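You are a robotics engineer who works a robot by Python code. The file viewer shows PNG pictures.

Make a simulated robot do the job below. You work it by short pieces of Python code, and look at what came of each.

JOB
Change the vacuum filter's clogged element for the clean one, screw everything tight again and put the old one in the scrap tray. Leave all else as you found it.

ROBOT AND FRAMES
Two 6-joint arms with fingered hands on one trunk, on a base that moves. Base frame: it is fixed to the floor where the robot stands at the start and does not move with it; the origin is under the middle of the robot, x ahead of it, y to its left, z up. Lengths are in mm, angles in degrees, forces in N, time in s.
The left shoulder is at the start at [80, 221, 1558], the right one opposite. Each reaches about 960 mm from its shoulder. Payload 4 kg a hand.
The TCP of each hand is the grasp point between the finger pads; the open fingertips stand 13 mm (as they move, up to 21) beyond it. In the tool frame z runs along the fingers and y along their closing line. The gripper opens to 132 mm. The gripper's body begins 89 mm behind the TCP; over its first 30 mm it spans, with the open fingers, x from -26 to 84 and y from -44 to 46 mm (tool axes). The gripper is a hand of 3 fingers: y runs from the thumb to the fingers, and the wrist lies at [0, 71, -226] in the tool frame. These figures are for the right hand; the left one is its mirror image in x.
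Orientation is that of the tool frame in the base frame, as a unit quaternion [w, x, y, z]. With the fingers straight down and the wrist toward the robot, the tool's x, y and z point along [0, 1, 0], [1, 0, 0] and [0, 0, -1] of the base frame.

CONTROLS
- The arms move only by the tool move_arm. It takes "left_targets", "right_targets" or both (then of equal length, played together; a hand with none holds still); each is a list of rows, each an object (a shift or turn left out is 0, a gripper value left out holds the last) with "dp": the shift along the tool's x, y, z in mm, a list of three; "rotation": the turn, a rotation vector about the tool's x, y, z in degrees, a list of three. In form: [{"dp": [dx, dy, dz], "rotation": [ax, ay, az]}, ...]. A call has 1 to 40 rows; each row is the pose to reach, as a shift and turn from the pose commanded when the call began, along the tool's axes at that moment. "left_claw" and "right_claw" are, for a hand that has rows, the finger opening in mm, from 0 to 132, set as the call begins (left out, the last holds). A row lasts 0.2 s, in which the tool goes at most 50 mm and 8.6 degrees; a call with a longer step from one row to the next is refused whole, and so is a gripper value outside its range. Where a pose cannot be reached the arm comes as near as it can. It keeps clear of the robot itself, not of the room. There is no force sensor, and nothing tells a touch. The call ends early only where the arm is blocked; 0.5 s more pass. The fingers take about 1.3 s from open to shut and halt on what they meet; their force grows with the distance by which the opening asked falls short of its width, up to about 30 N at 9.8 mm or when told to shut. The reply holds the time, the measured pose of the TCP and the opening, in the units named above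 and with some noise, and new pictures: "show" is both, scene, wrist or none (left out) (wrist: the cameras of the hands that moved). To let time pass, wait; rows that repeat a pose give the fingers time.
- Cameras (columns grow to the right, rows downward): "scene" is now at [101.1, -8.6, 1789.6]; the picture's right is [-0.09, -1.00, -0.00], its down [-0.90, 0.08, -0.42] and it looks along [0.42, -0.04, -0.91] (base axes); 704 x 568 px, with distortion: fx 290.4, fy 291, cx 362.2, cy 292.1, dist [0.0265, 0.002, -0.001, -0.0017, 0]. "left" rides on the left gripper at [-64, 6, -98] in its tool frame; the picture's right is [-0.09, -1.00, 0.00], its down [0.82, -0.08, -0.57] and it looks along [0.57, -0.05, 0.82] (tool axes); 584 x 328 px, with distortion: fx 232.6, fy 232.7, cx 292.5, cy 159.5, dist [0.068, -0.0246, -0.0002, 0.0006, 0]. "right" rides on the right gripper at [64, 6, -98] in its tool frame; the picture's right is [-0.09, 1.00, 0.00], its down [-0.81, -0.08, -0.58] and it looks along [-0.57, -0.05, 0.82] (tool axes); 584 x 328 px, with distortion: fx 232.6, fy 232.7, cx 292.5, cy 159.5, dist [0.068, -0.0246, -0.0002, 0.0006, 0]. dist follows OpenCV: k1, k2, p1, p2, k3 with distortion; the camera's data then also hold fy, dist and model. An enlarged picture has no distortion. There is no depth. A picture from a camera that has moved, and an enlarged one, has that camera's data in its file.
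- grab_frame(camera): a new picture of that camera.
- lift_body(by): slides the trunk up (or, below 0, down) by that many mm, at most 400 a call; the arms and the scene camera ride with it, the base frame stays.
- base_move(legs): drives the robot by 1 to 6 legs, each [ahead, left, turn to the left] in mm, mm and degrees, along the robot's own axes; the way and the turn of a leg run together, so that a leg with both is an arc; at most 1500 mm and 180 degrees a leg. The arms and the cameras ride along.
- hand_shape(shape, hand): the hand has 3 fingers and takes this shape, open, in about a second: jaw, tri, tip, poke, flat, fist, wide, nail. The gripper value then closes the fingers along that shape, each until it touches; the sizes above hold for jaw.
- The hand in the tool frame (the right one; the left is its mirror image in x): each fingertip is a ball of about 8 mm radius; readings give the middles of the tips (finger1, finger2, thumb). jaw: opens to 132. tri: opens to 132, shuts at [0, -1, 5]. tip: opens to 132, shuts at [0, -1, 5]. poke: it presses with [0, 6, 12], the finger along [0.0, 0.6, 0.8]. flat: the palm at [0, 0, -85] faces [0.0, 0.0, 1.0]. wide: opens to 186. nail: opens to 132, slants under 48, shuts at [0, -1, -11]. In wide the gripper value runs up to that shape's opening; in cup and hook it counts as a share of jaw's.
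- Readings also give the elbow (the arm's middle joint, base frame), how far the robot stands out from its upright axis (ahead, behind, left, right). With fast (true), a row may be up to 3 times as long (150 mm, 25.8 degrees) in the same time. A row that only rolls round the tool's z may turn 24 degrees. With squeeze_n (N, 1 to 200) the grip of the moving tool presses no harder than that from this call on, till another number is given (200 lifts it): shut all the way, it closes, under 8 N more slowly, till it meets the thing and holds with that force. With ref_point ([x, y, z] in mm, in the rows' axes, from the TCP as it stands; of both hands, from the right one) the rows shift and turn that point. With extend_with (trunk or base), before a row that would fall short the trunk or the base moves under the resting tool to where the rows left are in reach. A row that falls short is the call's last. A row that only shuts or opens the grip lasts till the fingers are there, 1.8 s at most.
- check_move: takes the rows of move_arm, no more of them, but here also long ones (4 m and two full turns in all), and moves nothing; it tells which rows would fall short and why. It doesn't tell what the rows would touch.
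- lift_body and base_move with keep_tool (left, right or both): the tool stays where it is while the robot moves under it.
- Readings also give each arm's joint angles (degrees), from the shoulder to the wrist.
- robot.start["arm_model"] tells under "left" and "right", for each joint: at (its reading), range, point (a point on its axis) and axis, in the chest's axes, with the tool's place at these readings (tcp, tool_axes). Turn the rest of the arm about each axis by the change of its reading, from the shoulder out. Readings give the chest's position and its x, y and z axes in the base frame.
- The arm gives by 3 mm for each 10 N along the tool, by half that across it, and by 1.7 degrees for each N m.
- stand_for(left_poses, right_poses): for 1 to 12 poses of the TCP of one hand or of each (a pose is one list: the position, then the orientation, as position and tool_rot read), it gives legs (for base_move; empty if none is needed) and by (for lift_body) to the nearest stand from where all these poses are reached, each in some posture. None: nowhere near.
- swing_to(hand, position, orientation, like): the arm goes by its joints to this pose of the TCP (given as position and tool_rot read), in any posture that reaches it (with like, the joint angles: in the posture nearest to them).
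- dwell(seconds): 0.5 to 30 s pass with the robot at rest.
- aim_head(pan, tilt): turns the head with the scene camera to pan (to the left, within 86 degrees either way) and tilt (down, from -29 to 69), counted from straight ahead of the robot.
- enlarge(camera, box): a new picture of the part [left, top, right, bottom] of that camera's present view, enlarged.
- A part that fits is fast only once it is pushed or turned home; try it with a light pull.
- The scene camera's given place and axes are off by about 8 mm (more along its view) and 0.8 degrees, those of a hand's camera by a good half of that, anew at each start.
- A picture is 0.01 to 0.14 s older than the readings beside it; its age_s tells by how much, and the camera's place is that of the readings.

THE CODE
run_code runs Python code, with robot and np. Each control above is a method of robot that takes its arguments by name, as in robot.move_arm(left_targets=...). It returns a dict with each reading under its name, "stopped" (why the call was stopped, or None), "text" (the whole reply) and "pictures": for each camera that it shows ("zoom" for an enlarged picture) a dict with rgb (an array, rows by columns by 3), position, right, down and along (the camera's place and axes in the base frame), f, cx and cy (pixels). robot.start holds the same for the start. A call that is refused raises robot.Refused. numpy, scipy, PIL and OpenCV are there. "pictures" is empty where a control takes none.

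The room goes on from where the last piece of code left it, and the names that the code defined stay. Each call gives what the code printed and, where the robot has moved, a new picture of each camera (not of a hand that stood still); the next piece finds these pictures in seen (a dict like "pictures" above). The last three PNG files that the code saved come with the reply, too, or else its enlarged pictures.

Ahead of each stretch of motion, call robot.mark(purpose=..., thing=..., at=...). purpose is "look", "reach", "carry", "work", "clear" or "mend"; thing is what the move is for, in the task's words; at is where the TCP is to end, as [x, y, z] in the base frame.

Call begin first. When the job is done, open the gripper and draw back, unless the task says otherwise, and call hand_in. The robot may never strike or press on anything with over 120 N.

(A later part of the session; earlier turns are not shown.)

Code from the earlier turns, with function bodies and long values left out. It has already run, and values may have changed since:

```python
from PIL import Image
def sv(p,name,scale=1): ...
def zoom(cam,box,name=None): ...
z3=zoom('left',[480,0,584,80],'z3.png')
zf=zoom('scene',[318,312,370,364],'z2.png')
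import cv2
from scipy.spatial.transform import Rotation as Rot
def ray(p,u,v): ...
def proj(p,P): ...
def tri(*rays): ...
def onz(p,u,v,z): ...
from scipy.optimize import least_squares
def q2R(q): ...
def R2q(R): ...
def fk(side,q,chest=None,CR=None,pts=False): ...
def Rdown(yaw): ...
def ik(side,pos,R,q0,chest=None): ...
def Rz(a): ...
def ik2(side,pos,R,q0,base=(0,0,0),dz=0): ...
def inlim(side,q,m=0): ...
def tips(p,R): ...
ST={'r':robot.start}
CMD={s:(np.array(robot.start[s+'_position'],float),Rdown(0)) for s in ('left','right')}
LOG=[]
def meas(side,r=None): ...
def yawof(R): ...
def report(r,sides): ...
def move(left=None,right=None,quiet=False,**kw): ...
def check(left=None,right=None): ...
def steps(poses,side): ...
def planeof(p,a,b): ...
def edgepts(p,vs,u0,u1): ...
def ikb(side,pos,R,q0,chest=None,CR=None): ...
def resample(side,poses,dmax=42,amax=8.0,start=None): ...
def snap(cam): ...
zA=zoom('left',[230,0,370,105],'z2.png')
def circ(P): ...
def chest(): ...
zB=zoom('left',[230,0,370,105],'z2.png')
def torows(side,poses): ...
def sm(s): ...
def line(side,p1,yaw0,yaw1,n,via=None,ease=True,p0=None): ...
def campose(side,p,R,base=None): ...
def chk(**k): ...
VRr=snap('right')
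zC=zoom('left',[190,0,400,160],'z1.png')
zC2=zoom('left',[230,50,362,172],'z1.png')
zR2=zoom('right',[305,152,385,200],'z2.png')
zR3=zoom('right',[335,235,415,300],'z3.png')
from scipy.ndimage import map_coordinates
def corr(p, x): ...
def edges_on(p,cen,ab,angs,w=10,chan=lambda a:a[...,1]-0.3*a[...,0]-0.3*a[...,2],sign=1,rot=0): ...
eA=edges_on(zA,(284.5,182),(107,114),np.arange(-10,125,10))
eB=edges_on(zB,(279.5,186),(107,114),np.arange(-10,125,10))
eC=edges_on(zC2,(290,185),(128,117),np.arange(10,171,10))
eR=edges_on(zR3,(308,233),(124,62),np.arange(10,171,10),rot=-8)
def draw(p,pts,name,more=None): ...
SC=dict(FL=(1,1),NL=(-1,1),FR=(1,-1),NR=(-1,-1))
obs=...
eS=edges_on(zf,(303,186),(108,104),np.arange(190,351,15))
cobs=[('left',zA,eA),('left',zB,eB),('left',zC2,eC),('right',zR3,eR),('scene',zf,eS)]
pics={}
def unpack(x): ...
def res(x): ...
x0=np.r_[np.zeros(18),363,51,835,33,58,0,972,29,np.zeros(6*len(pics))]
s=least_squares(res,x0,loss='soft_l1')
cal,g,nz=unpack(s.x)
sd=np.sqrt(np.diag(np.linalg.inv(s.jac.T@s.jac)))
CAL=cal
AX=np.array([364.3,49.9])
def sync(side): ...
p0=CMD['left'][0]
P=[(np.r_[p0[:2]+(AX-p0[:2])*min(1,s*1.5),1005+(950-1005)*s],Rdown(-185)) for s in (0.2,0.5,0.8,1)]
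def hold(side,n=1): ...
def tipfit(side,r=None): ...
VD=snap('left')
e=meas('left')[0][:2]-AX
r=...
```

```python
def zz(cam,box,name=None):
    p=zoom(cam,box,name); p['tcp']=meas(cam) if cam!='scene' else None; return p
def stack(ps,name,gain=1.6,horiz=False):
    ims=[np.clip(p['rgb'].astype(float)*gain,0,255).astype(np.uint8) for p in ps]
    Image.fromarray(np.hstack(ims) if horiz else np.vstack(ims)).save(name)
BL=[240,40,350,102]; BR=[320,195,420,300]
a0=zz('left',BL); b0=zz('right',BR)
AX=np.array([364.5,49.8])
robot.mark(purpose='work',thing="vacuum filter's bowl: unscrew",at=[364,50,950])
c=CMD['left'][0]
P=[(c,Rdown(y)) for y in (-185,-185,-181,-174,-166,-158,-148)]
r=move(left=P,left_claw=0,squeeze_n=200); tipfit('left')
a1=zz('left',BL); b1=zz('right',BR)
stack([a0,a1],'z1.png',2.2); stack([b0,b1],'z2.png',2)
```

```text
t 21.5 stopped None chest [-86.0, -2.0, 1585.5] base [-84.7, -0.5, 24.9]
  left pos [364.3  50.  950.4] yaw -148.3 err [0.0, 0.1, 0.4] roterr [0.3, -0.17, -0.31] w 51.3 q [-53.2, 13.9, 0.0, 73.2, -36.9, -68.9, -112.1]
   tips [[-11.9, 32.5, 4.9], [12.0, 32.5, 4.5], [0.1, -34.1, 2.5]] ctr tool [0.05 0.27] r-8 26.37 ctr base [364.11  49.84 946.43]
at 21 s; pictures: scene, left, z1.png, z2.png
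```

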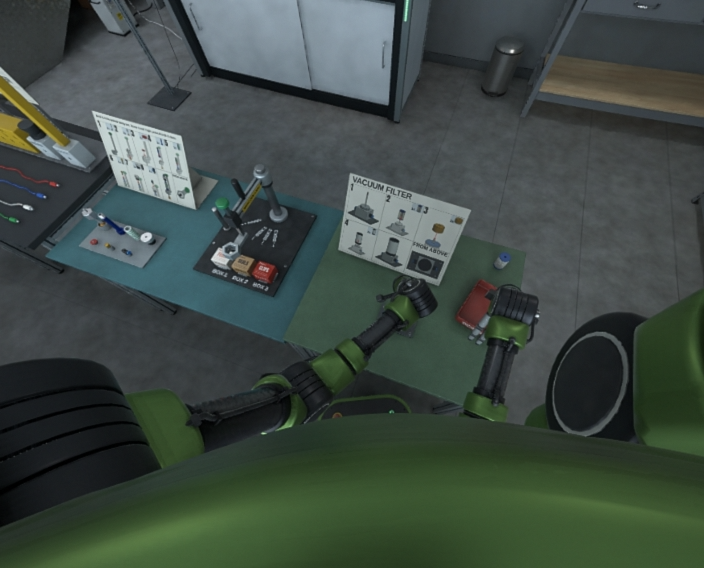

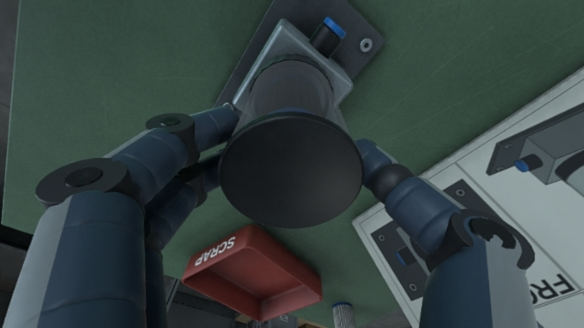

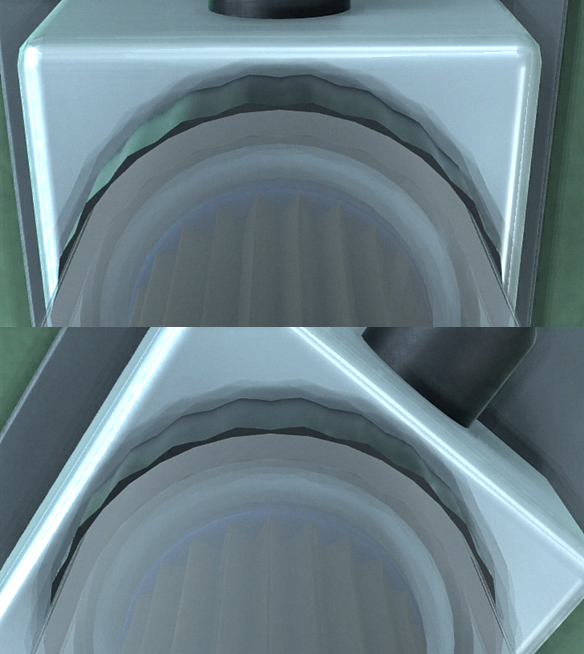

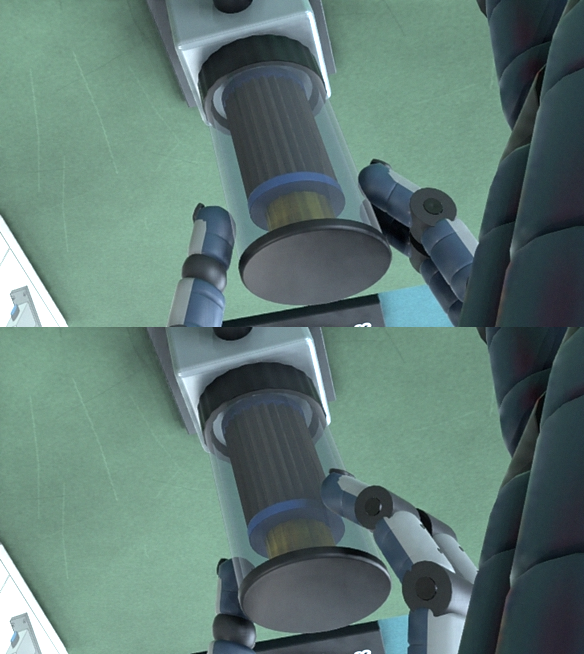

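```python
def roll(side,y0,y1,dz=0,step=21,c=None):
    c=CMD[side][0] if c is None else np.array(c,float)
    n=int(np.ceil(abs(y1-y0)/step))
    return [(c+[0,0,dz*i/n],Rdown(y0+(y1-y0)*i/n)) for i in range(1,n+1)]
P=roll('left',-148,145,dz=1.5)
print(chk(left=P))
try:
    r=move(left=P)
except robot.Refused as e:
    print('refused',e)
    r=move(left=roll('left',-148,145))
tipfit('left')
a2=zz('left',BL); b2=zz('right',BR)
stack([a1,a2],'z1.png',2.2); stack([b0,b2],'z2.png',2)
```

```text
every row is in reach
t 24.9 stopped None chest [-86.5, -1.7, 1585.5] base [-84.7, -0.5, 24.9]
  left pos [363.4  48.9 951.2] yaw 145.0 err [-0.9, -1.0, -0.3] roterr [0.15, -0.05, 0.03] w 50.1 q [-44.1, 9.0, 0.0, 80.3, 13.0, -51.0, 159.2]
   tips [[-11.3, 32.3, 5.1], [11.7, 30.8, 4.6], [0.3, -35.4, 3.1]] ctr tool [-1.92 -0.94] r-8 26.53 ctr base [365.27  49.95 946.94]
at 25 s; pictures: scene, left, z1.png, z2.png
```

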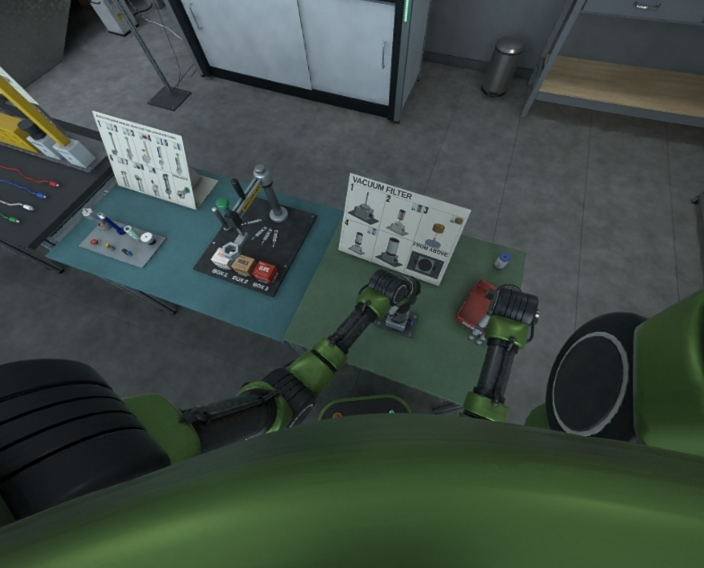

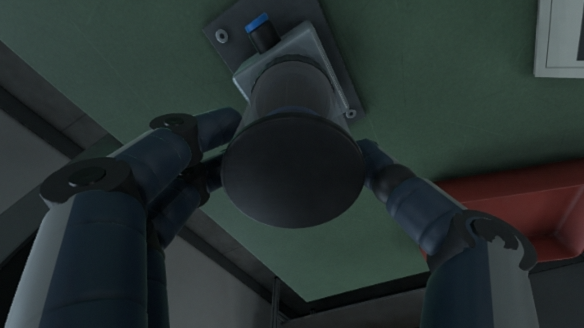

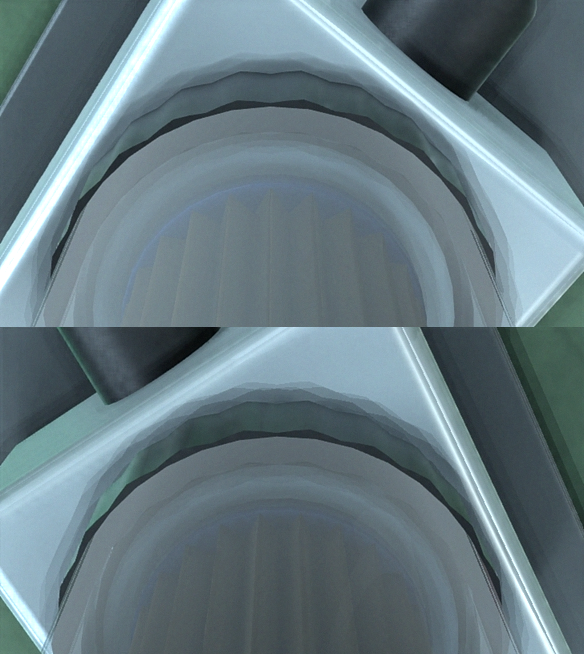

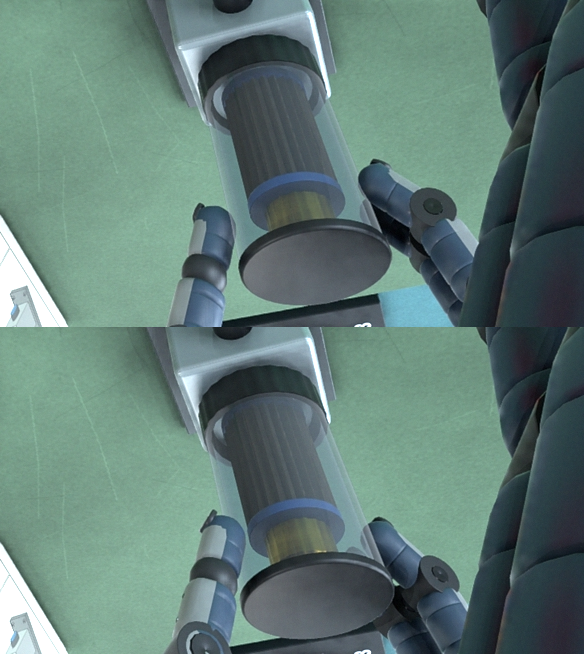

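```python
def shift(a,b,box):
    x0,y0,x1,y1=box
    A=a['rgb'].astype(np.float32).mean(2);B=b['rgb'].astype(np.float32).mean(2)
    m=cv2.matchTemplate(B,A[y0:y1,x0:x1],cv2.TM_CCOEFF_NORMED); _,mx,_,(u,v)=cv2.minMaxLoc(m)
    def sub(l,c,r_): return 0.5*(l-r_)/(l-2*c+r_)
    return np.array([u+sub(*m[v,u-1:u+2])-x0,v+sub(*m[v-1:v+2,u])-y0]),mx
c=corr(b0,CAL['right'])
pp=proj(c,[364.4,22,972])-proj(c,[364.4,22,971]); print('px per mm',pp)
for b in (b1,b2):
    s1=shift(b0,b,(262,215,350,250)); s0=shift(b0,b,(170,5,330,38)); print(s1,s0,(s1[0]-s0[0])@pp/(pp@pp))
# heights of things from right camera
c=corr(zR3,CAL['right'])
def ring(c,cen,rad,n=48): return [proj(c,np.array(cen)+rad*np.array([np.cos(t),np.sin(t),0])) for t in np.linspace(0,2*np.pi,n,endpoint=False)]
pts=ring(c,[364.3,49.9,941],20)+ring(c,[364.3,49.9,941],13)+ring(c,[364.3,49.9,970.8],29)
draw(zR3,[],'z1.png',pts)
```

```text
px per mm [0.78 2.6 ]
(array([-0.48,  0.76], dtype=float32), 0.8627317547798157) (array([-0.28,  0.27], dtype=float32), 0.9896888732910156) 0.15247679729598027
(array([0.91, 6.65], dtype=float32), 0.8859448432922363) (array([-0.16, -0.19], dtype=float32), 0.9797846078872681) 2.5330130394502697
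at 25 s; pictures: z1.png
```

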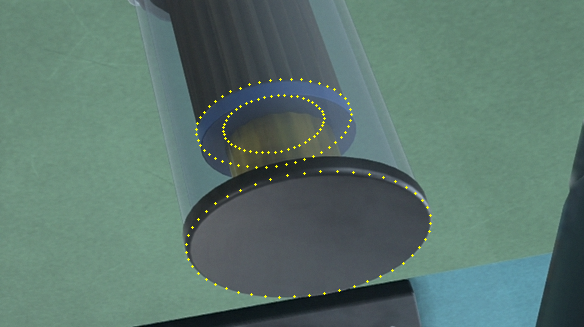

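```python
def regrip_stroke(side,yA,yB,opening,zstart,dz,squeeze=200,c=None):
    # hand stands at yB: open, roll back to yA, close, roll to yB
    cc=CMD[side][0].copy() if c is None else np.r_[c,CMD[side][0][2]]
    k={side+'_claw':opening}
    move(**{side:hold(side)+roll(side,yB,yA,dz=zstart-cc[2],c=cc,step=23)},**k,quiet=True)
    k={side+'_claw':0}
    r=move(**{side:hold(side)+roll(side,yA,yB,dz=dz)},**k,squeeze_n=squeeze); tipfit(side)
    return r
def bowlrise(b):
    s1=shift(b0,b,(262,215,350,250)); s0=shift(b0,b,(170,5,330,38)); return (s1[0]-s0[0])@pp/(pp@pp), s1, s0
robot.mark(purpose='work',thing="vacuum filter's bowl: unscrew",at=[364,50,955])
r=regrip_stroke('left',-185,145,72,950,5)
a3=zz('left',BL); b3=zz('right',BR); print(bowlrise(b3))
stack([a2,a3],'z1.png',2.2); stack([b2,b3],'z2.png',2)
```

```text
t 35.5 stopped None chest [-84.5, -2.3, 1583.6] base [-84.6, -0.4, 24.9]
  left pos [364.4  50.9 953. ] yaw 144.7 err [0.1, 1.0, -2.0] roterr [0.11, -0.2, -0.33] w 50.5 q [-44.1, 8.8, 0.0, 80.8, 13.2, -51.2, 158.8]
   tips [[-11.4, 31.6, 5.6], [12.2, 33.0, 5.0], [0.4, -34.5, 2.6]] ctr tool [ 2.32 -0.05] r-8 26.5 ctr base [363.12  48.98 948.59]
(np.float64(5.318336262496604), (array([ 5.09, 13.7 ], dtype=float32), 0.8492522239685059), (array([ 0.73, -0.03], dtype=float32), 0.9689533114433289))
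at 35 s; pictures: scene, z1.png, z2.png
```

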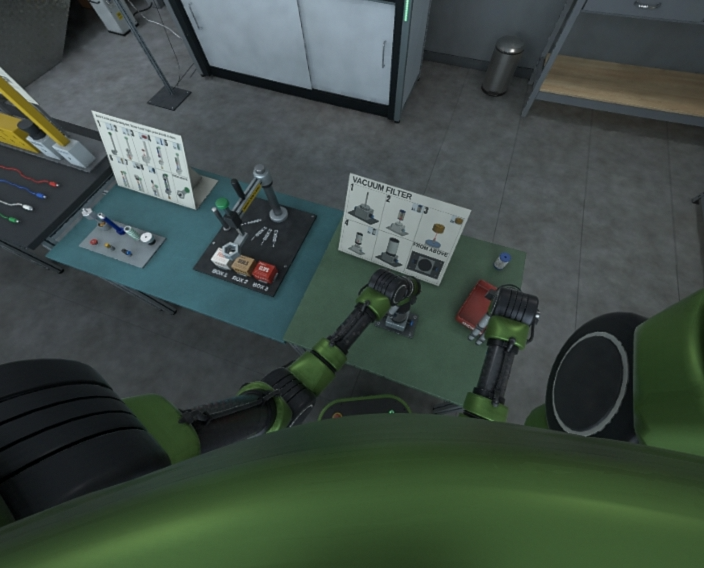

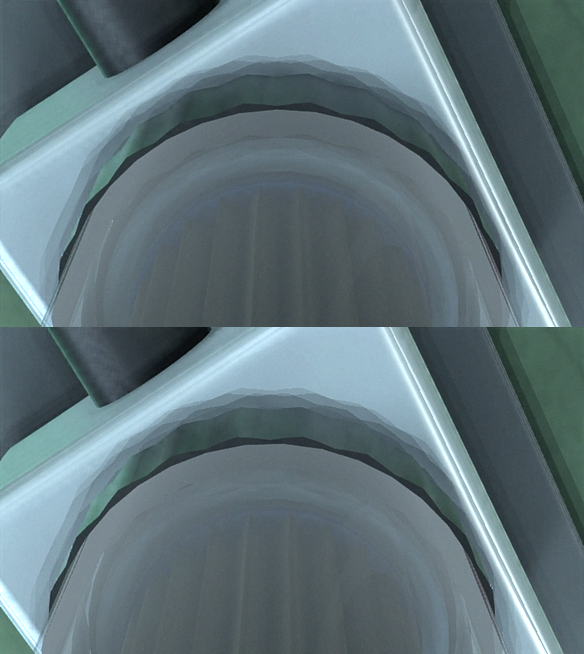

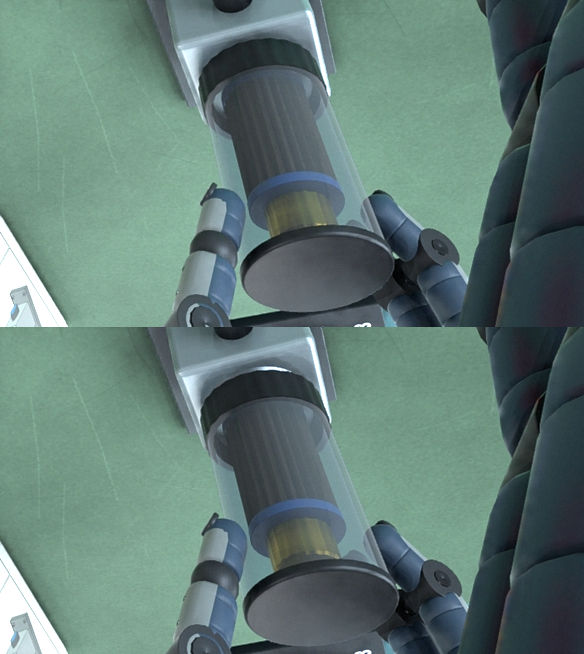

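```python
r=regrip_stroke('left',-185,145,72,950,5.5)
a4=zz('left',BL); b4=zz('right',BR); print(bowlrise(b4))
stack([b3,b4],'z2.png',2)
```

```text
t 44.8 stopped None chest [-84.4, -0.6, 1584.5] base [-84.6, -0.5, 24.9]
  left pos [364.   48.9 953.1] yaw 144.6 err [-0.3, -1.0, -2.4] roterr [-0.05, 0.1, -0.38] w 49.8 q [-44.0, 9.0, 0.0, 80.7, 13.4, -51.6, 158.9]
   tips [[-11.7, 32.1, 5.5], [12.4, 31.3, 4.9], [0.3, -34.3, 3.6]] ctr tool [-0.71 -0.2 ] r-8 26.12 ctr base [364.56  49.36 948.43]
(np.float64(7.856767118024302), (array([ 6.76, 20.81], dtype=float32), 0.8034559488296509), (array([0.53, 0.46], dtype=float32), 0.9465745687484741))
at 45 s; pictures: scene, z2.png
```

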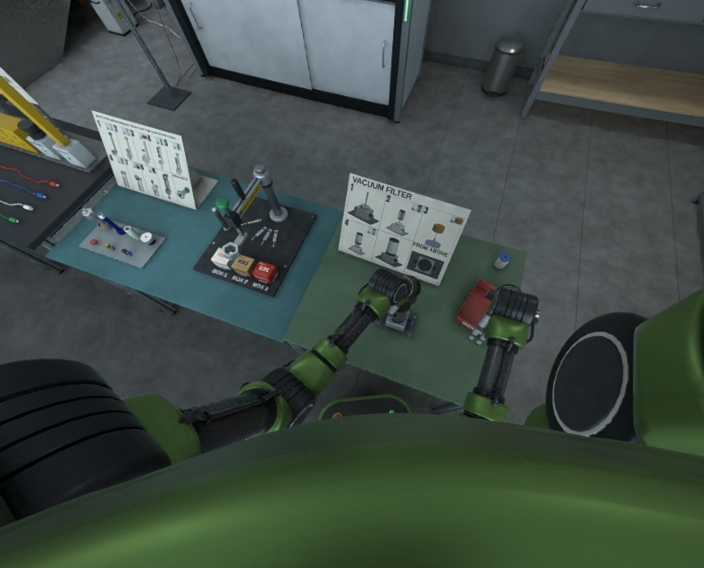

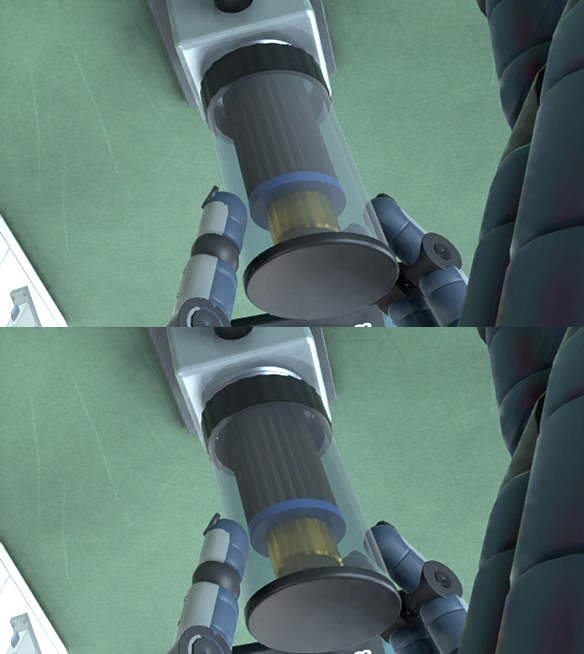

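```python
r=regrip_stroke('left',-185,145,72,950,6)
a5=zz('left',BL); b5=zz('right',BR); print(bowlrise(b5))
stack([b4,b5],'z2.png',2)
```

```text
t 54.2 stopped None chest [-86.9, -1.6, 1584.4] base [-84.7, -0.5, 24.9]
  left pos [364.5  50.3 956.6] yaw 144.7 err [0.2, 0.4, 0.6] roterr [-0.15, -0.46, -0.33] w 50.2 q [-44.0, 8.8, 0.0, 81.2, 13.3, -51.4, 158.8]
   tips [[-11.1, 32.3, 5.4], [12.1, 33.4, 5.2], [0.7, -32.7, 3.1]] ctr tool [2.01 1.11] r-8 25.83 ctr base [362.47  49.29 952.02]
(np.float64(14.087236355562002), (array([16.74, 35.19], dtype=float32), 0.6261388063430786), (array([0.13, 0.33], dtype=float32), 0.9286795854568481))
at 54 s; pictures: scene, z2.png
```

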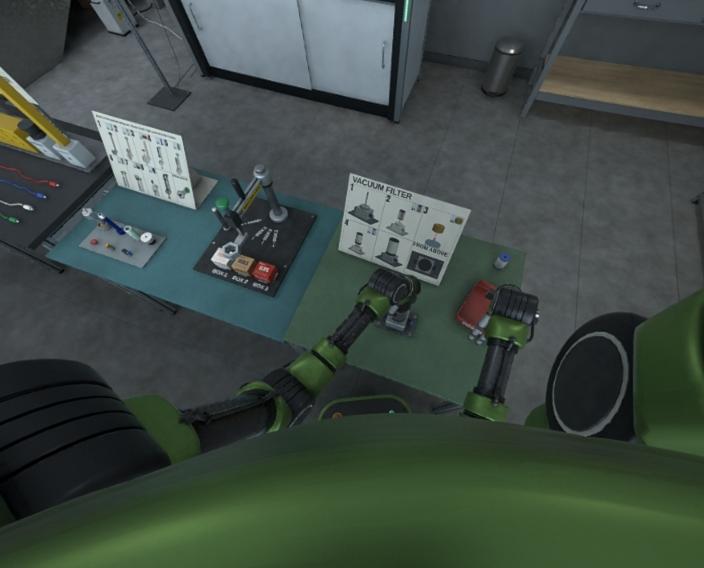

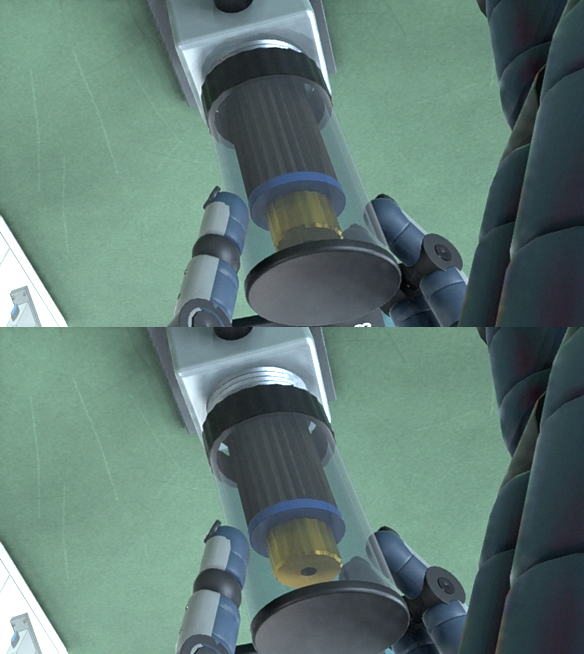

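```python
GB_free=(meas('left'),CMD['left'])
cR=corr(zR2,CAL['right']); cL=corr(z3,CAL['left']); cS=corr(zf,CAL['scene'])
def zon(c,uv,xy):
    o,d=ray(c,*uv); t=((np.array(xy)-o[:2])@d[:2])/(d[:2]@d[:2]); return o+t*d
print('plate corners scene',[onz(cS,*uv,830) for uv in [(112,208),(553,169),(579,448),(121,489)]])
print('FR corner top/bot',zon(cR,(97,169),(404.3,-15)),zon(cR,(98,155),(404.3,-15)))
print('NR corner top/bot',zon(cR,(472,63),(324.3,-15)),zon(cR,(466,51),(324.3,-15)))
print('FL corner',zon(cL,(196,237),(404.3,115)),zon(cL,(208,241),(404.3,115)))
zc=zz('right',[330,195,390,240]); c=corr(zc,CAL['right'])
pts=ring(c,[364.3,49.9,873],26)+ring(c,[364.3,49.9,887],31)
im1=draw(zc,[],None,pts)
c=corr(b0,CAL['right']); pts=ring(c,[364.3,49.9,873],31)+ring(c,[364.3,49.9,885],31)+ring(c,[364.3,49.9,970.8],29)
im2=draw(b0,[],None,pts)
Image.fromarray(np.vstack([im1,im2])).save('z1.png')
stack([a4,a5],'z2.png',2.2)
GBL=zz('left',[200,40,390,240],'z3.png')
```

```text
plate corners scene [array([408.16, 118.95, 830.  ]), array([408.46, -19.34, 830.  ]), array([320.17, -19.61, 830.  ]), array([320.03, 118.66, 830.  ])]
FR corner top/bot [409.35 -16.01 824.92] [408.67 -15.86 819.66]
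NR corner top/bot [319.35 -15.86 825.03] [319.39 -15.85 820.18]
FL corner [405.13 119.56 821.74] [405.12 119.54 826.79]
at 54 s; pictures: z1.png, z2.png, z3.png
```

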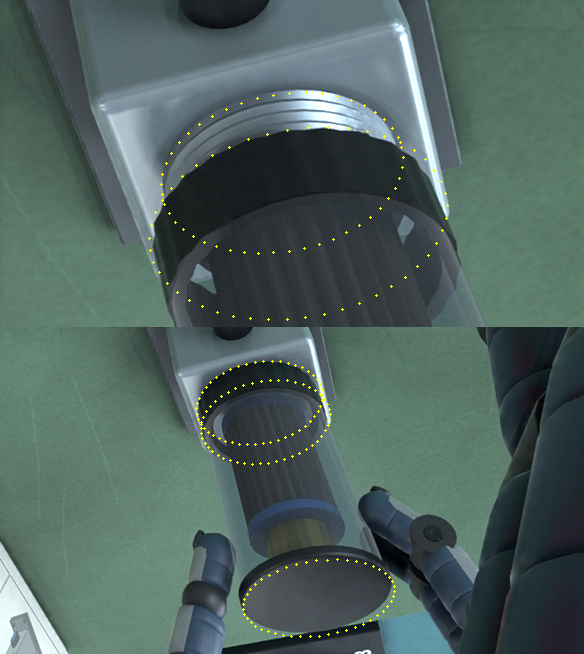

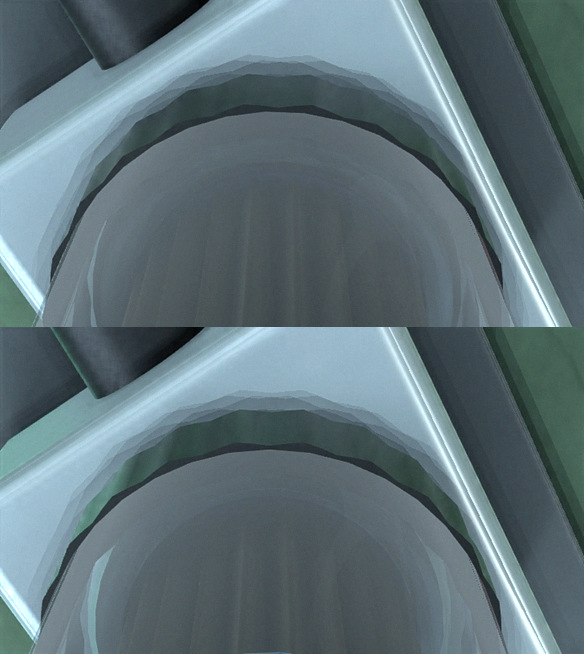

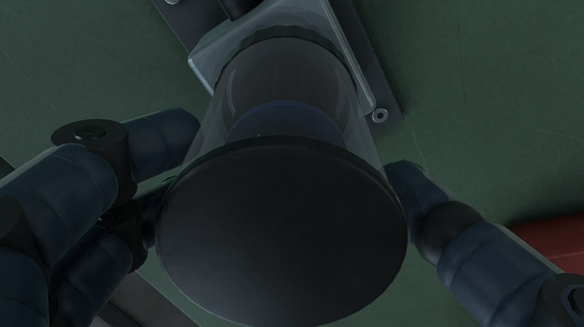

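```python
c=CMD['left'][0].copy(); R=Rdown(145)
BOWL=np.array([345,200.])
P=[(np.r_[c[:2],z],R) for z in (961,972,990,1010,1030,1044)]
P+=[(np.array(p,float),R) for p in [(363,62,1052),(359,92,1052),(354,128,1040),(349,162,1015),(346,187,980),(345,198,945),(345,200,920),(345,200,905),(345,200,898),(345,200,894)]]
print(chk(left=P),steps(P,'left'))
robot.mark(purpose='carry',thing="vacuum filter's bowl: stand it on the table",at=[345,200,894])
r=move(left=P); tipfit('left')
zs1=zz('left',[200,20,390,240],'z1.png')
zs2=zz('scene',[345,280,425,345],'z2.png')
zN=zz('right',[335,215,405,280],'z3.png')
```

```text
every row is in reach [(5.0, 0.0), (11.0, 0.0), (18.0, 0.0), (20.0, 0.0), (20.0, 0.0), (14.0, 0.0), (14.6, 0.0), (30.3, 0.0), (38.3, 0.0), (42.5, 0.0), (43.1, 0.0), (36.7, 0.0), (25.1, 0.0), (15.0, 0.0), (7.0, 0.0), (4.0, 0.0)]
t 57.9 stopped None chest [-86.8, -0.5, 1585.2] base [-84.7, -0.6, 24.9]
  left pos [345.5 199.4 895. ] yaw 144.6 err [0.5, -0.6, 1.0] roterr [0.31, -0.35, -0.38] w 50.3 q [-24.0, 3.9, 0.0, 77.0, 29.3, -50.4, 130.7]
   tips [[-11.1, 32.3, 5.4], [12.1, 33.4, 5.2], [0.7, -32.7, 3.1]] ctr tool [2.01 1.11] r-8 25.83 ctr base [343.46 198.43 890.42]
at 58 s; pictures: scene, left, z1.png, z2.png, z3.png
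```

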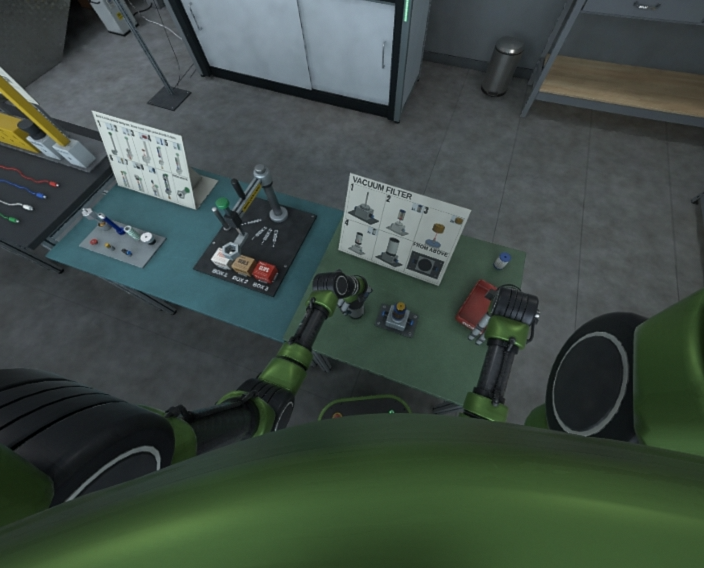

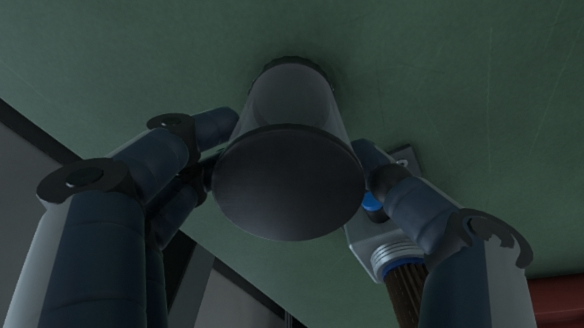

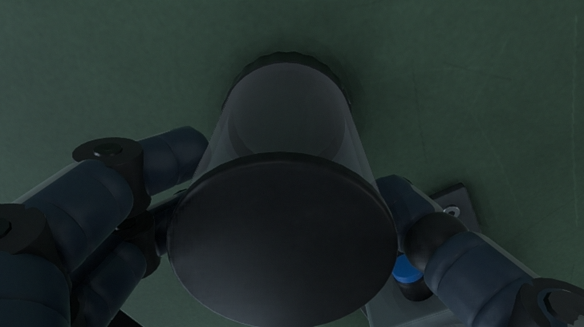

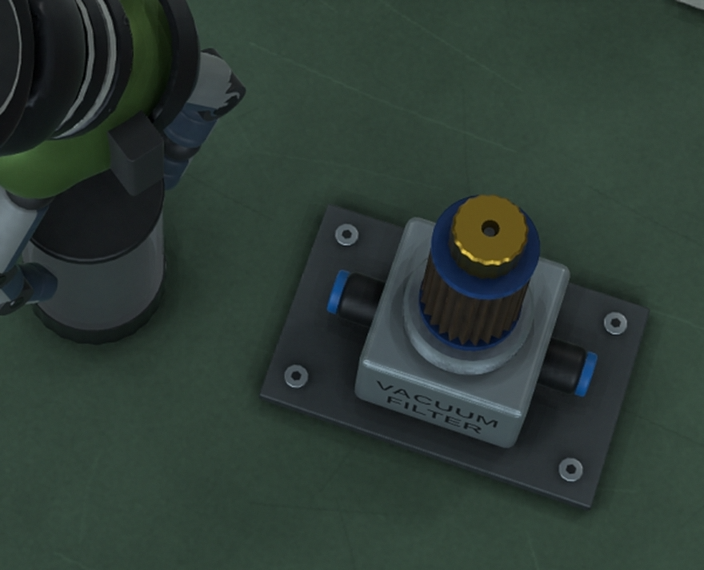

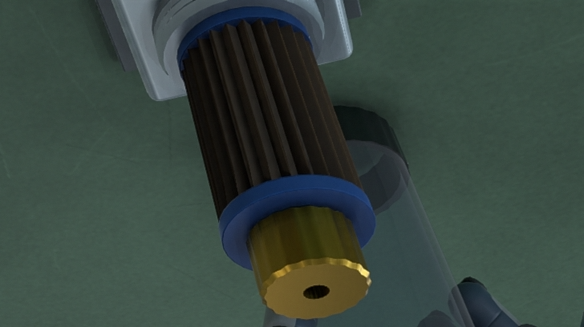

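```python
before=zz('right',[365,225,405,265])
r=move(left=[(np.array([345,200,892.]),R)]); tipfit('left')
after=zz('right',[365,225,405,265])
stack([before,after],'z1.png',2)
print(shift(before,after,(250,20,420,150)),shift(before,after,(20,100,200,300)))
c=corr(before,CAL['right']); print(proj(c,[345,170,826])-proj(c,[345,170,825]))
```

```text
t 58.6 stopped None chest [-86.7, -0.5, 1585.2] base [-84.7, -0.6, 24.9]
  left pos [345.3 199.  894.2] yaw 144.6 err [0.3, -1.0, 2.2] roterr [0.36, -0.2, -0.38] w 50.3 q [-24.0, 4.1, 0.0, 76.3, 29.5, -50.1, 130.5]
   tips [[-11.1, 32.3, 5.4], [12.1, 33.4, 5.2], [0.7, -32.7, 3.1]] ctr tool [2.01 1.11] r-8 25.83 ctr base [343.25 198.04 889.62]
(array([-3.25, -5.88], dtype=float32), 0.9852981567382812) (array([ 0.81, -0.02], dtype=float32), 0.9961502552032471)
[1.2  3.45]
at 59 s; pictures: scene, z1.png
```

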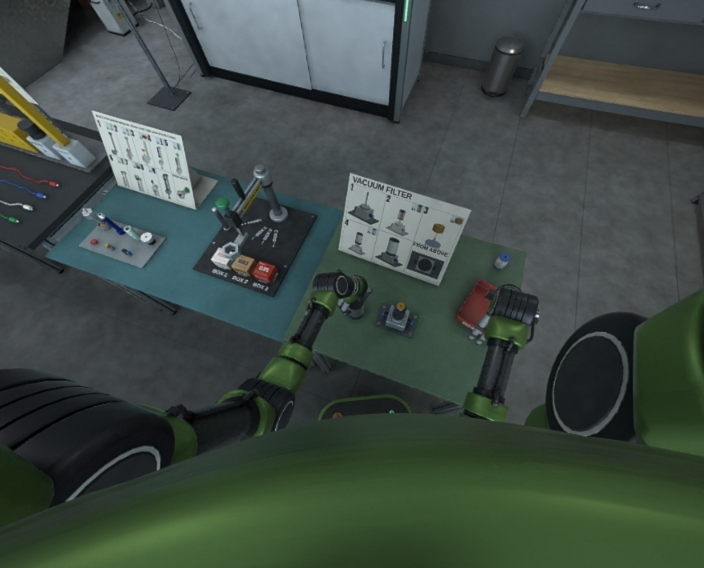

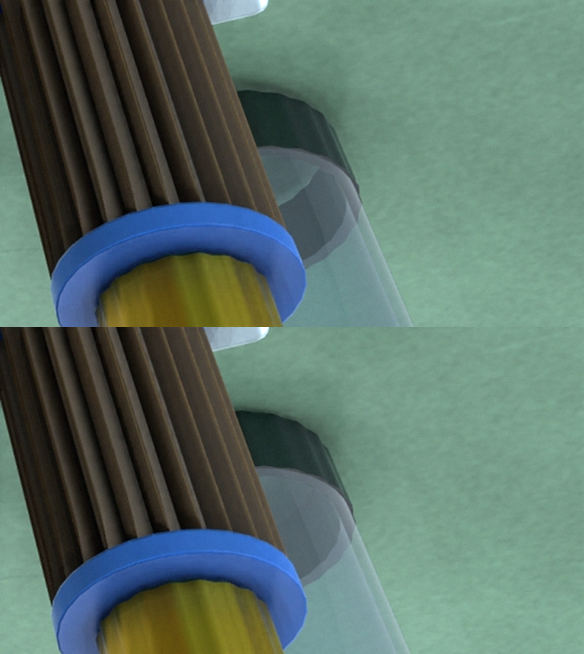

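```python
BOWLPOSE=(meas('left'),CMD['left'])
c=corr(zN,CAL['right'])
pts=ring(c,[364.3,49.9,944],20)+ring(c,[364.3,49.9,944],14)+ring(c,[364.3,49.9,960],14)+ring(c,[364.3,49.9,885],20)
im1=draw(zN,[],None,pts)
print('hole',zon(c,(316,292),(364.3,49.9)), tri(ray(c,316,292),ray(corr(zs2,CAL['scene']),490,228)))
def ball(c,P,rad=8):
    u=proj(c,P); d=np.array(P)-c['position']; n=d/np.linalg.norm(d); a=np.cross(n,[0,0,1]);a/=np.linalg.norm(a);b=np.cross(n,a)
    return [proj(c,P+rad*(a*np.cos(t)+b*np.sin(t))) for t in np.linspace(0,2*np.pi,24,endpoint=False)]
def tipsw(r,side):
    p,R=meas(side,r); return [p+R@np.array(t) for t in r[side+'_fingertips']]
rr=[l[0] for l in LOG if abs(l[0]['t']-19.6)<0.1][0]
c=corr(b0,CAL['right']); im2=draw(b0,[],None,sum([ball(c,t) for t in tipsw(rr,'left')],[]))
Image.fromarray(np.vstack([im1,im2])).save('z1.png')
rr=[l[0] for l in LOG if abs(l[0]['t']-16.9)<0.1][0]
c=corr(VD,CAL['left']); im=draw(VD,[],None,sum([ball(c,t) for t in tipsw(rr,'left')],[]))
Image.fromarray(im).resize((1168,656),Image.LANCZOS).save('z2.png')
c=corr(VRr,CAL['right']); rr=[l[0] for l in LOG if abs(l[0]['t']-15.5)<0.1][0]
im=draw(VRr,[],None,sum([ball(c,t) for t in tipsw(rr,'right')],[]))
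Image.fromarray(im).resize((1168,656),Image.LANCZOS).save('z3.png')
```

```text
hole [365.24  49.89 960.08] (array([364.97,  51.1 , 959.29]), [0.3110257659289628, 0.31102576592902587])
at 59 s; pictures: z1.png, z2.png, z3.png
```

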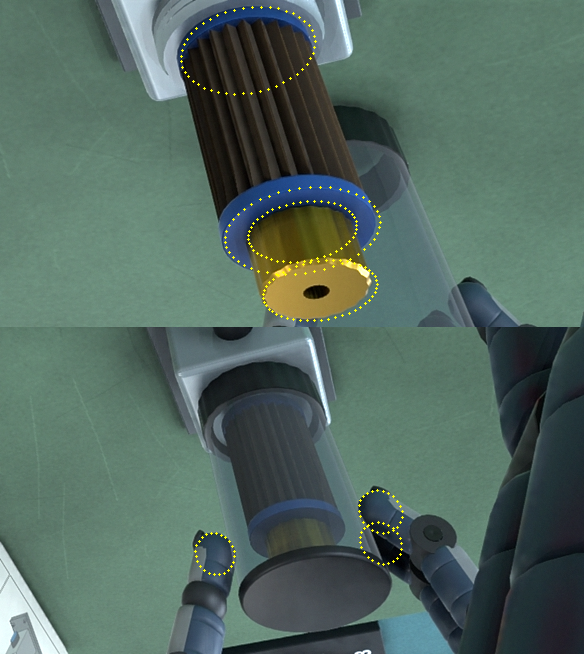

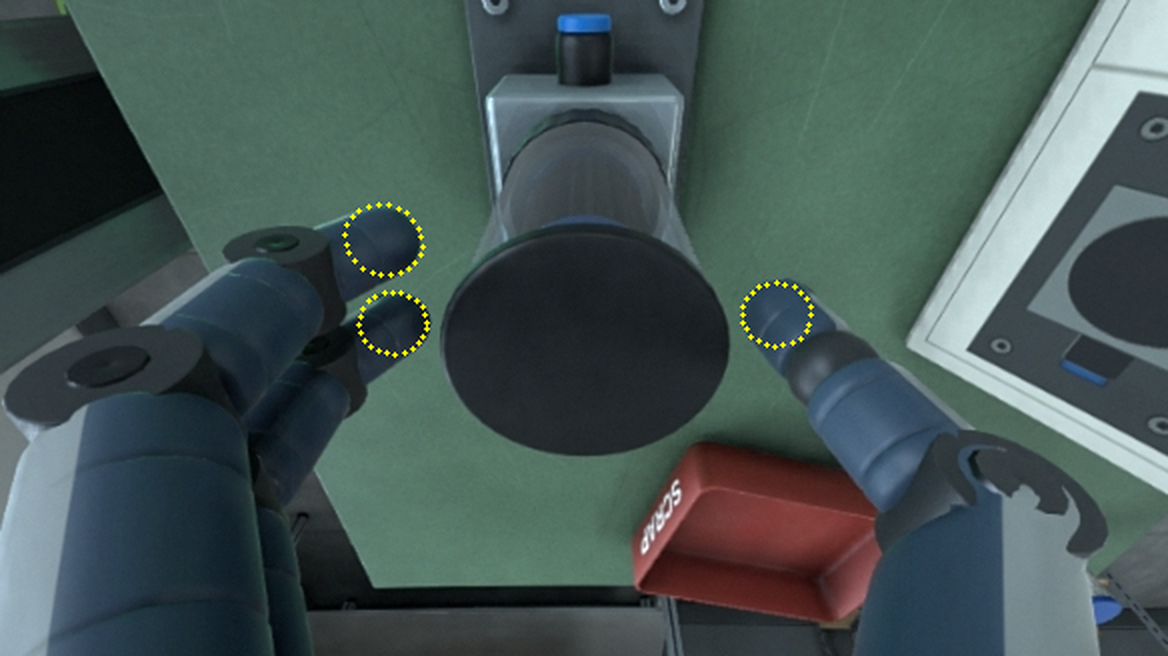

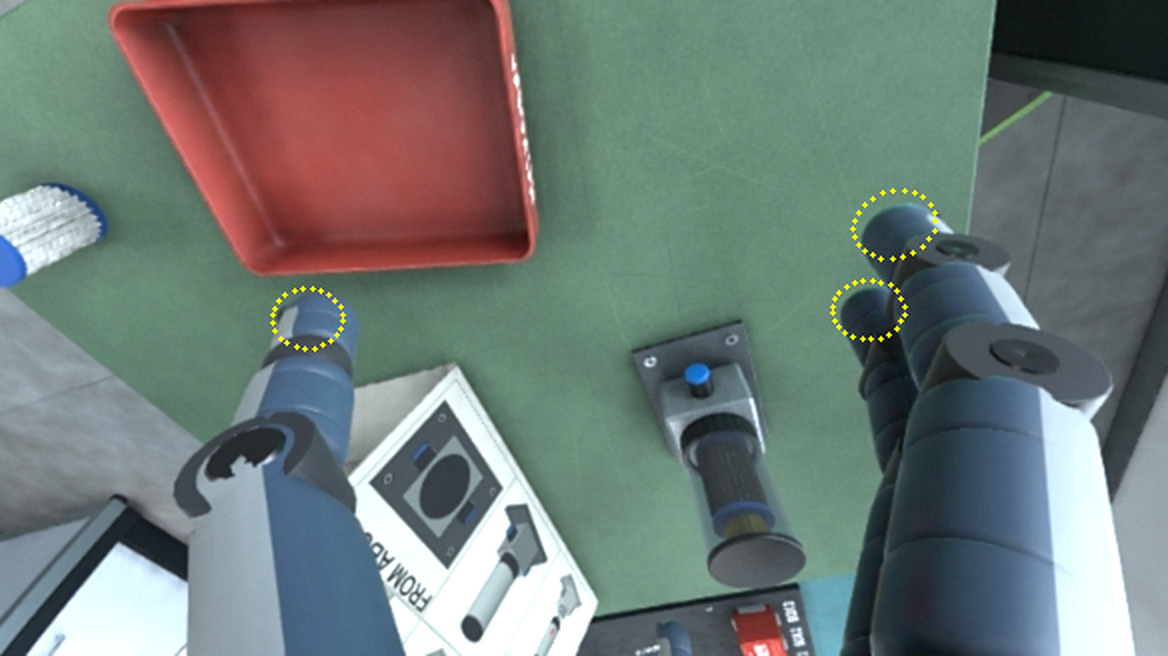

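```python
R=Rdown(145)
robot.mark(purpose='clear',thing="vacuum filter's bowl",at=[345,200,955])
P=[CMD['left']]+[(np.array(p,float),R) for p in [(345,200,902),(345,200,922),(345,198,948)]]
P+=[(np.array(p,float),R) for p in [(348,180,972),(353,145,988),(358,105,995),(362,72,993),(364,55,988),(364.4,49.9,985)]]
print(chk(left=P))
robot.mark(purpose='reach',thing="knurled nut that holds the element",at=[364,50,959])
r=move(left=P,left_claw=72)
r=robot.base_move(legs=[[-10.5,11,0]],keep_tool='both'); ST['r']=r; report(r,['left','right']); print(r['trunk travel left (down, up)'])
zn1=zz('left',[240,85,345,160],'z1.png')
zs3=zz('scene',[335,275,425,345],'z2.png')
```

```text
every row is in reach
t 61.9 stopped None chest [-86.7, -1.8, 1585.0] base [-84.7, -0.6, 24.9]
  left pos [362.9  50.5 986.2] yaw 144.7 err [-1.5, 0.6, 1.2] roterr [0.16, -0.31, -0.33] w 72.3 q [-44.0, 8.6, 0.0, 86.5, 12.3, -56.7, 160.3]
t 63.2 stopped None chest [-97.1, 2.7, 1584.2] base [-105.5, 2.9, 24.9]
  left pos [364.9  49.  985.2] yaw 144.7 err [0.5, -0.9, 0.2] roterr [0.11, -0.2, -0.33] w 72.3 q [-44.0, 10.9, 0.0, 83.5, 12.4, -55.9, 160.2]
  right pos [ 385.5 -196.1 1020.1] yaw 165.0 err [2.1, -1.1, -1.3] roterr [0.18, 0.14, -0.0] w 132.1 q [28.4, -19.9, 0.0, 120.9, -8.2, -62.0, -167.0]
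[-837.0, 3.0]
at 63 s; pictures: scene, left, z1.png, z2.png
```

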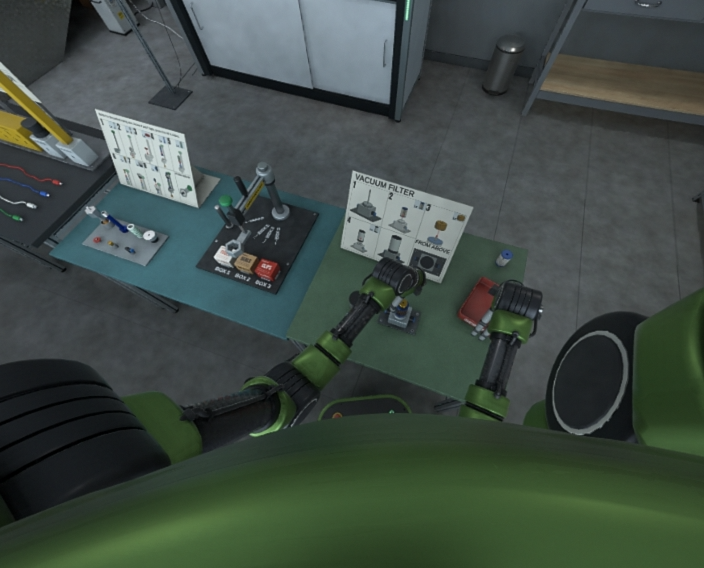

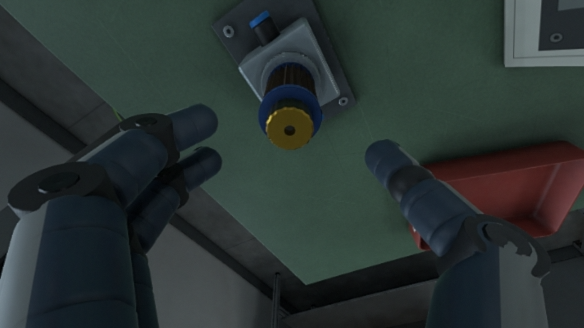

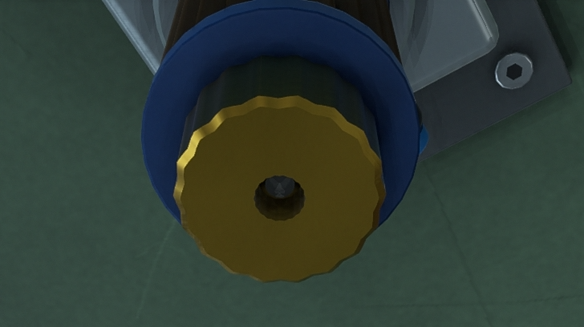

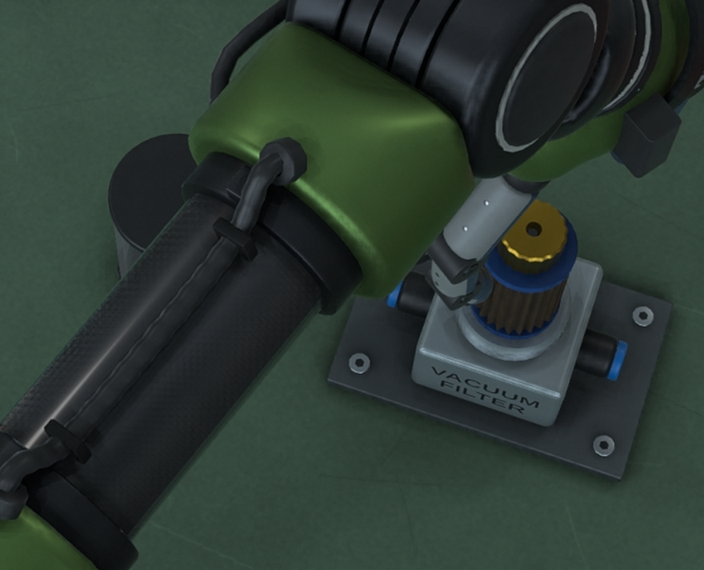

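```python
c=corr(zn1,CAL['left'])
print('hole',onz(c,279.5,198,960),'stud',zon(c,(280,186),(364.4,49.9)),'screw',onz(c,514,71,832), 'exp',g[:2]+(Rz(g[5])@[g[3],-g[4],0])[:2],g[:2]+(Rz(g[5])@[-g[3],-g[4],0])[:2])
c=corr(zs3,CAL['scene']); print('scene hole',onz(c,534,229,960), onz(corr(zs2,CAL['scene']),490,228,960))
sync('left'); sync('right'); print(ST['r']['chest axes'])
check(left=[CMD['left']]); print(tips(*CMD['left']))
for z in (950,955,959,965,970,974):
    P=[(np.r_[AX,z],Rdown(145))]+[(np.r_[AX,z],Rdown(y)) for y in range(125,-186,-20)]+[(np.r_[AX,z],Rdown(-185))]
    print(z,chk(left=P),ikb('left',np.r_[AX,z],Rdown(-21),[-45,38,0,34,0,-112,0],*chest())[0])
```

```text
hole [364.66  49.23 960.  ] stud [364.92  49.58 957.41] screw [398.87  -8.33 832.  ] exp [397.2   -7.95] [331.53  -8.02]
scene hole [364.34  50.84 960.  ] [364.33  51.02 960.  ]
[[0.9062, 0.4228, -0.0023], [-0.4228, 0.9062, 0.0018], [0.0028, -0.0007, 1.0]]
every row is in reach
left fingertips at the last pose, as now bent (base frame): [[337.0, 84.0, 981.0], [322.0, 65.0, 981.0], [402.0, 24.0, 982.0]]
[array([311.49, 101.59, 980.11]), array([297.61,  82.01, 980.02]), array([426.1 ,   5.63, 981.34])]
950 every row is in reach [ -45.98   47.98    0.     15.57    0.04 -103.57   -0.06]
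955 every row is in reach [ -45.98   44.84    0.     22.83    0.04 -107.7    -0.05]
959 every row is in reach [ -45.98   43.53    0.     26.14    0.04 -109.69   -0.05]
965 every row is in reach [ -45.98   42.1     0.     29.97    0.04 -112.09   -0.05]
970 every row is in reach [ -45.98   41.19    0.     32.6     0.04 -113.81   -0.05]
974 every row is in reach [ -45.98   40.57    0.     34.47    0.04 -115.06   -0.05]
at 63 s; pictures: scene
```

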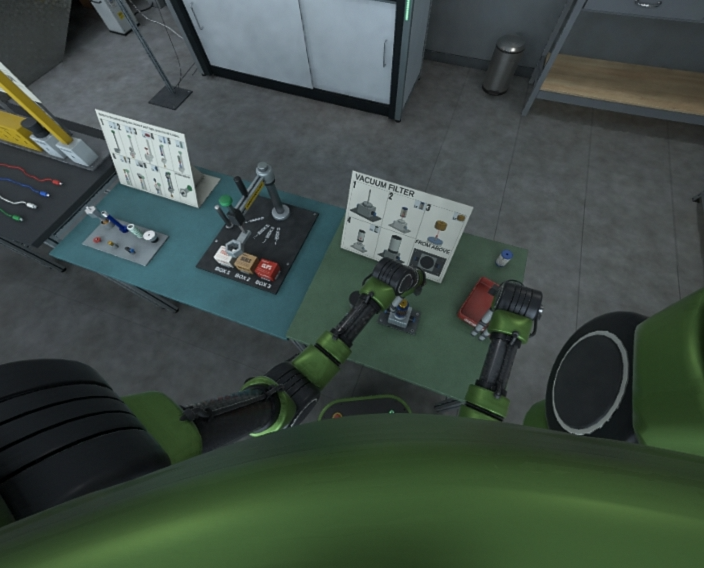

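```python
AX=np.array([364.6,49.6])
robot.mark(purpose='reach',thing="knurled nut that holds the element",at=[365,50,959])
P=[(np.r_[AX,z],Rdown(y)) for z,y in ((978,140),(968,132),(961,124))]+roll('left',124,-185,dz=-2,c=np.r_[AX,961],step=23)
r=move(left=P,left_claw=50)
print(r['left_fingertips'])
NR_=[335,235,405,290]; NL_=[240,115,345,190]
n0=zz('right',NR_); m0=zz('left',NL_)
stack([n0,m0],'z1.png',1.8)
```

```text
t 67.1 stopped None chest [-100.5, 3.8, 1584.9] base [-105.5, 2.9, 24.9]
  left pos [363.6  51.5 961.5] yaw 175.2 err [-1.0, 1.9, 2.5] roterr [0.15, -0.17, 0.22] w 48.8 q [-48.6, 11.4, 0.0, 78.6, -15.3, -52.3, -156.1]
[[-11.5, 33.0, 4.8], [12.2, 32.3, 6.5], [-0.2, -33.4, 3.8]]
at 67 s; pictures: scene, left, z1.png
```

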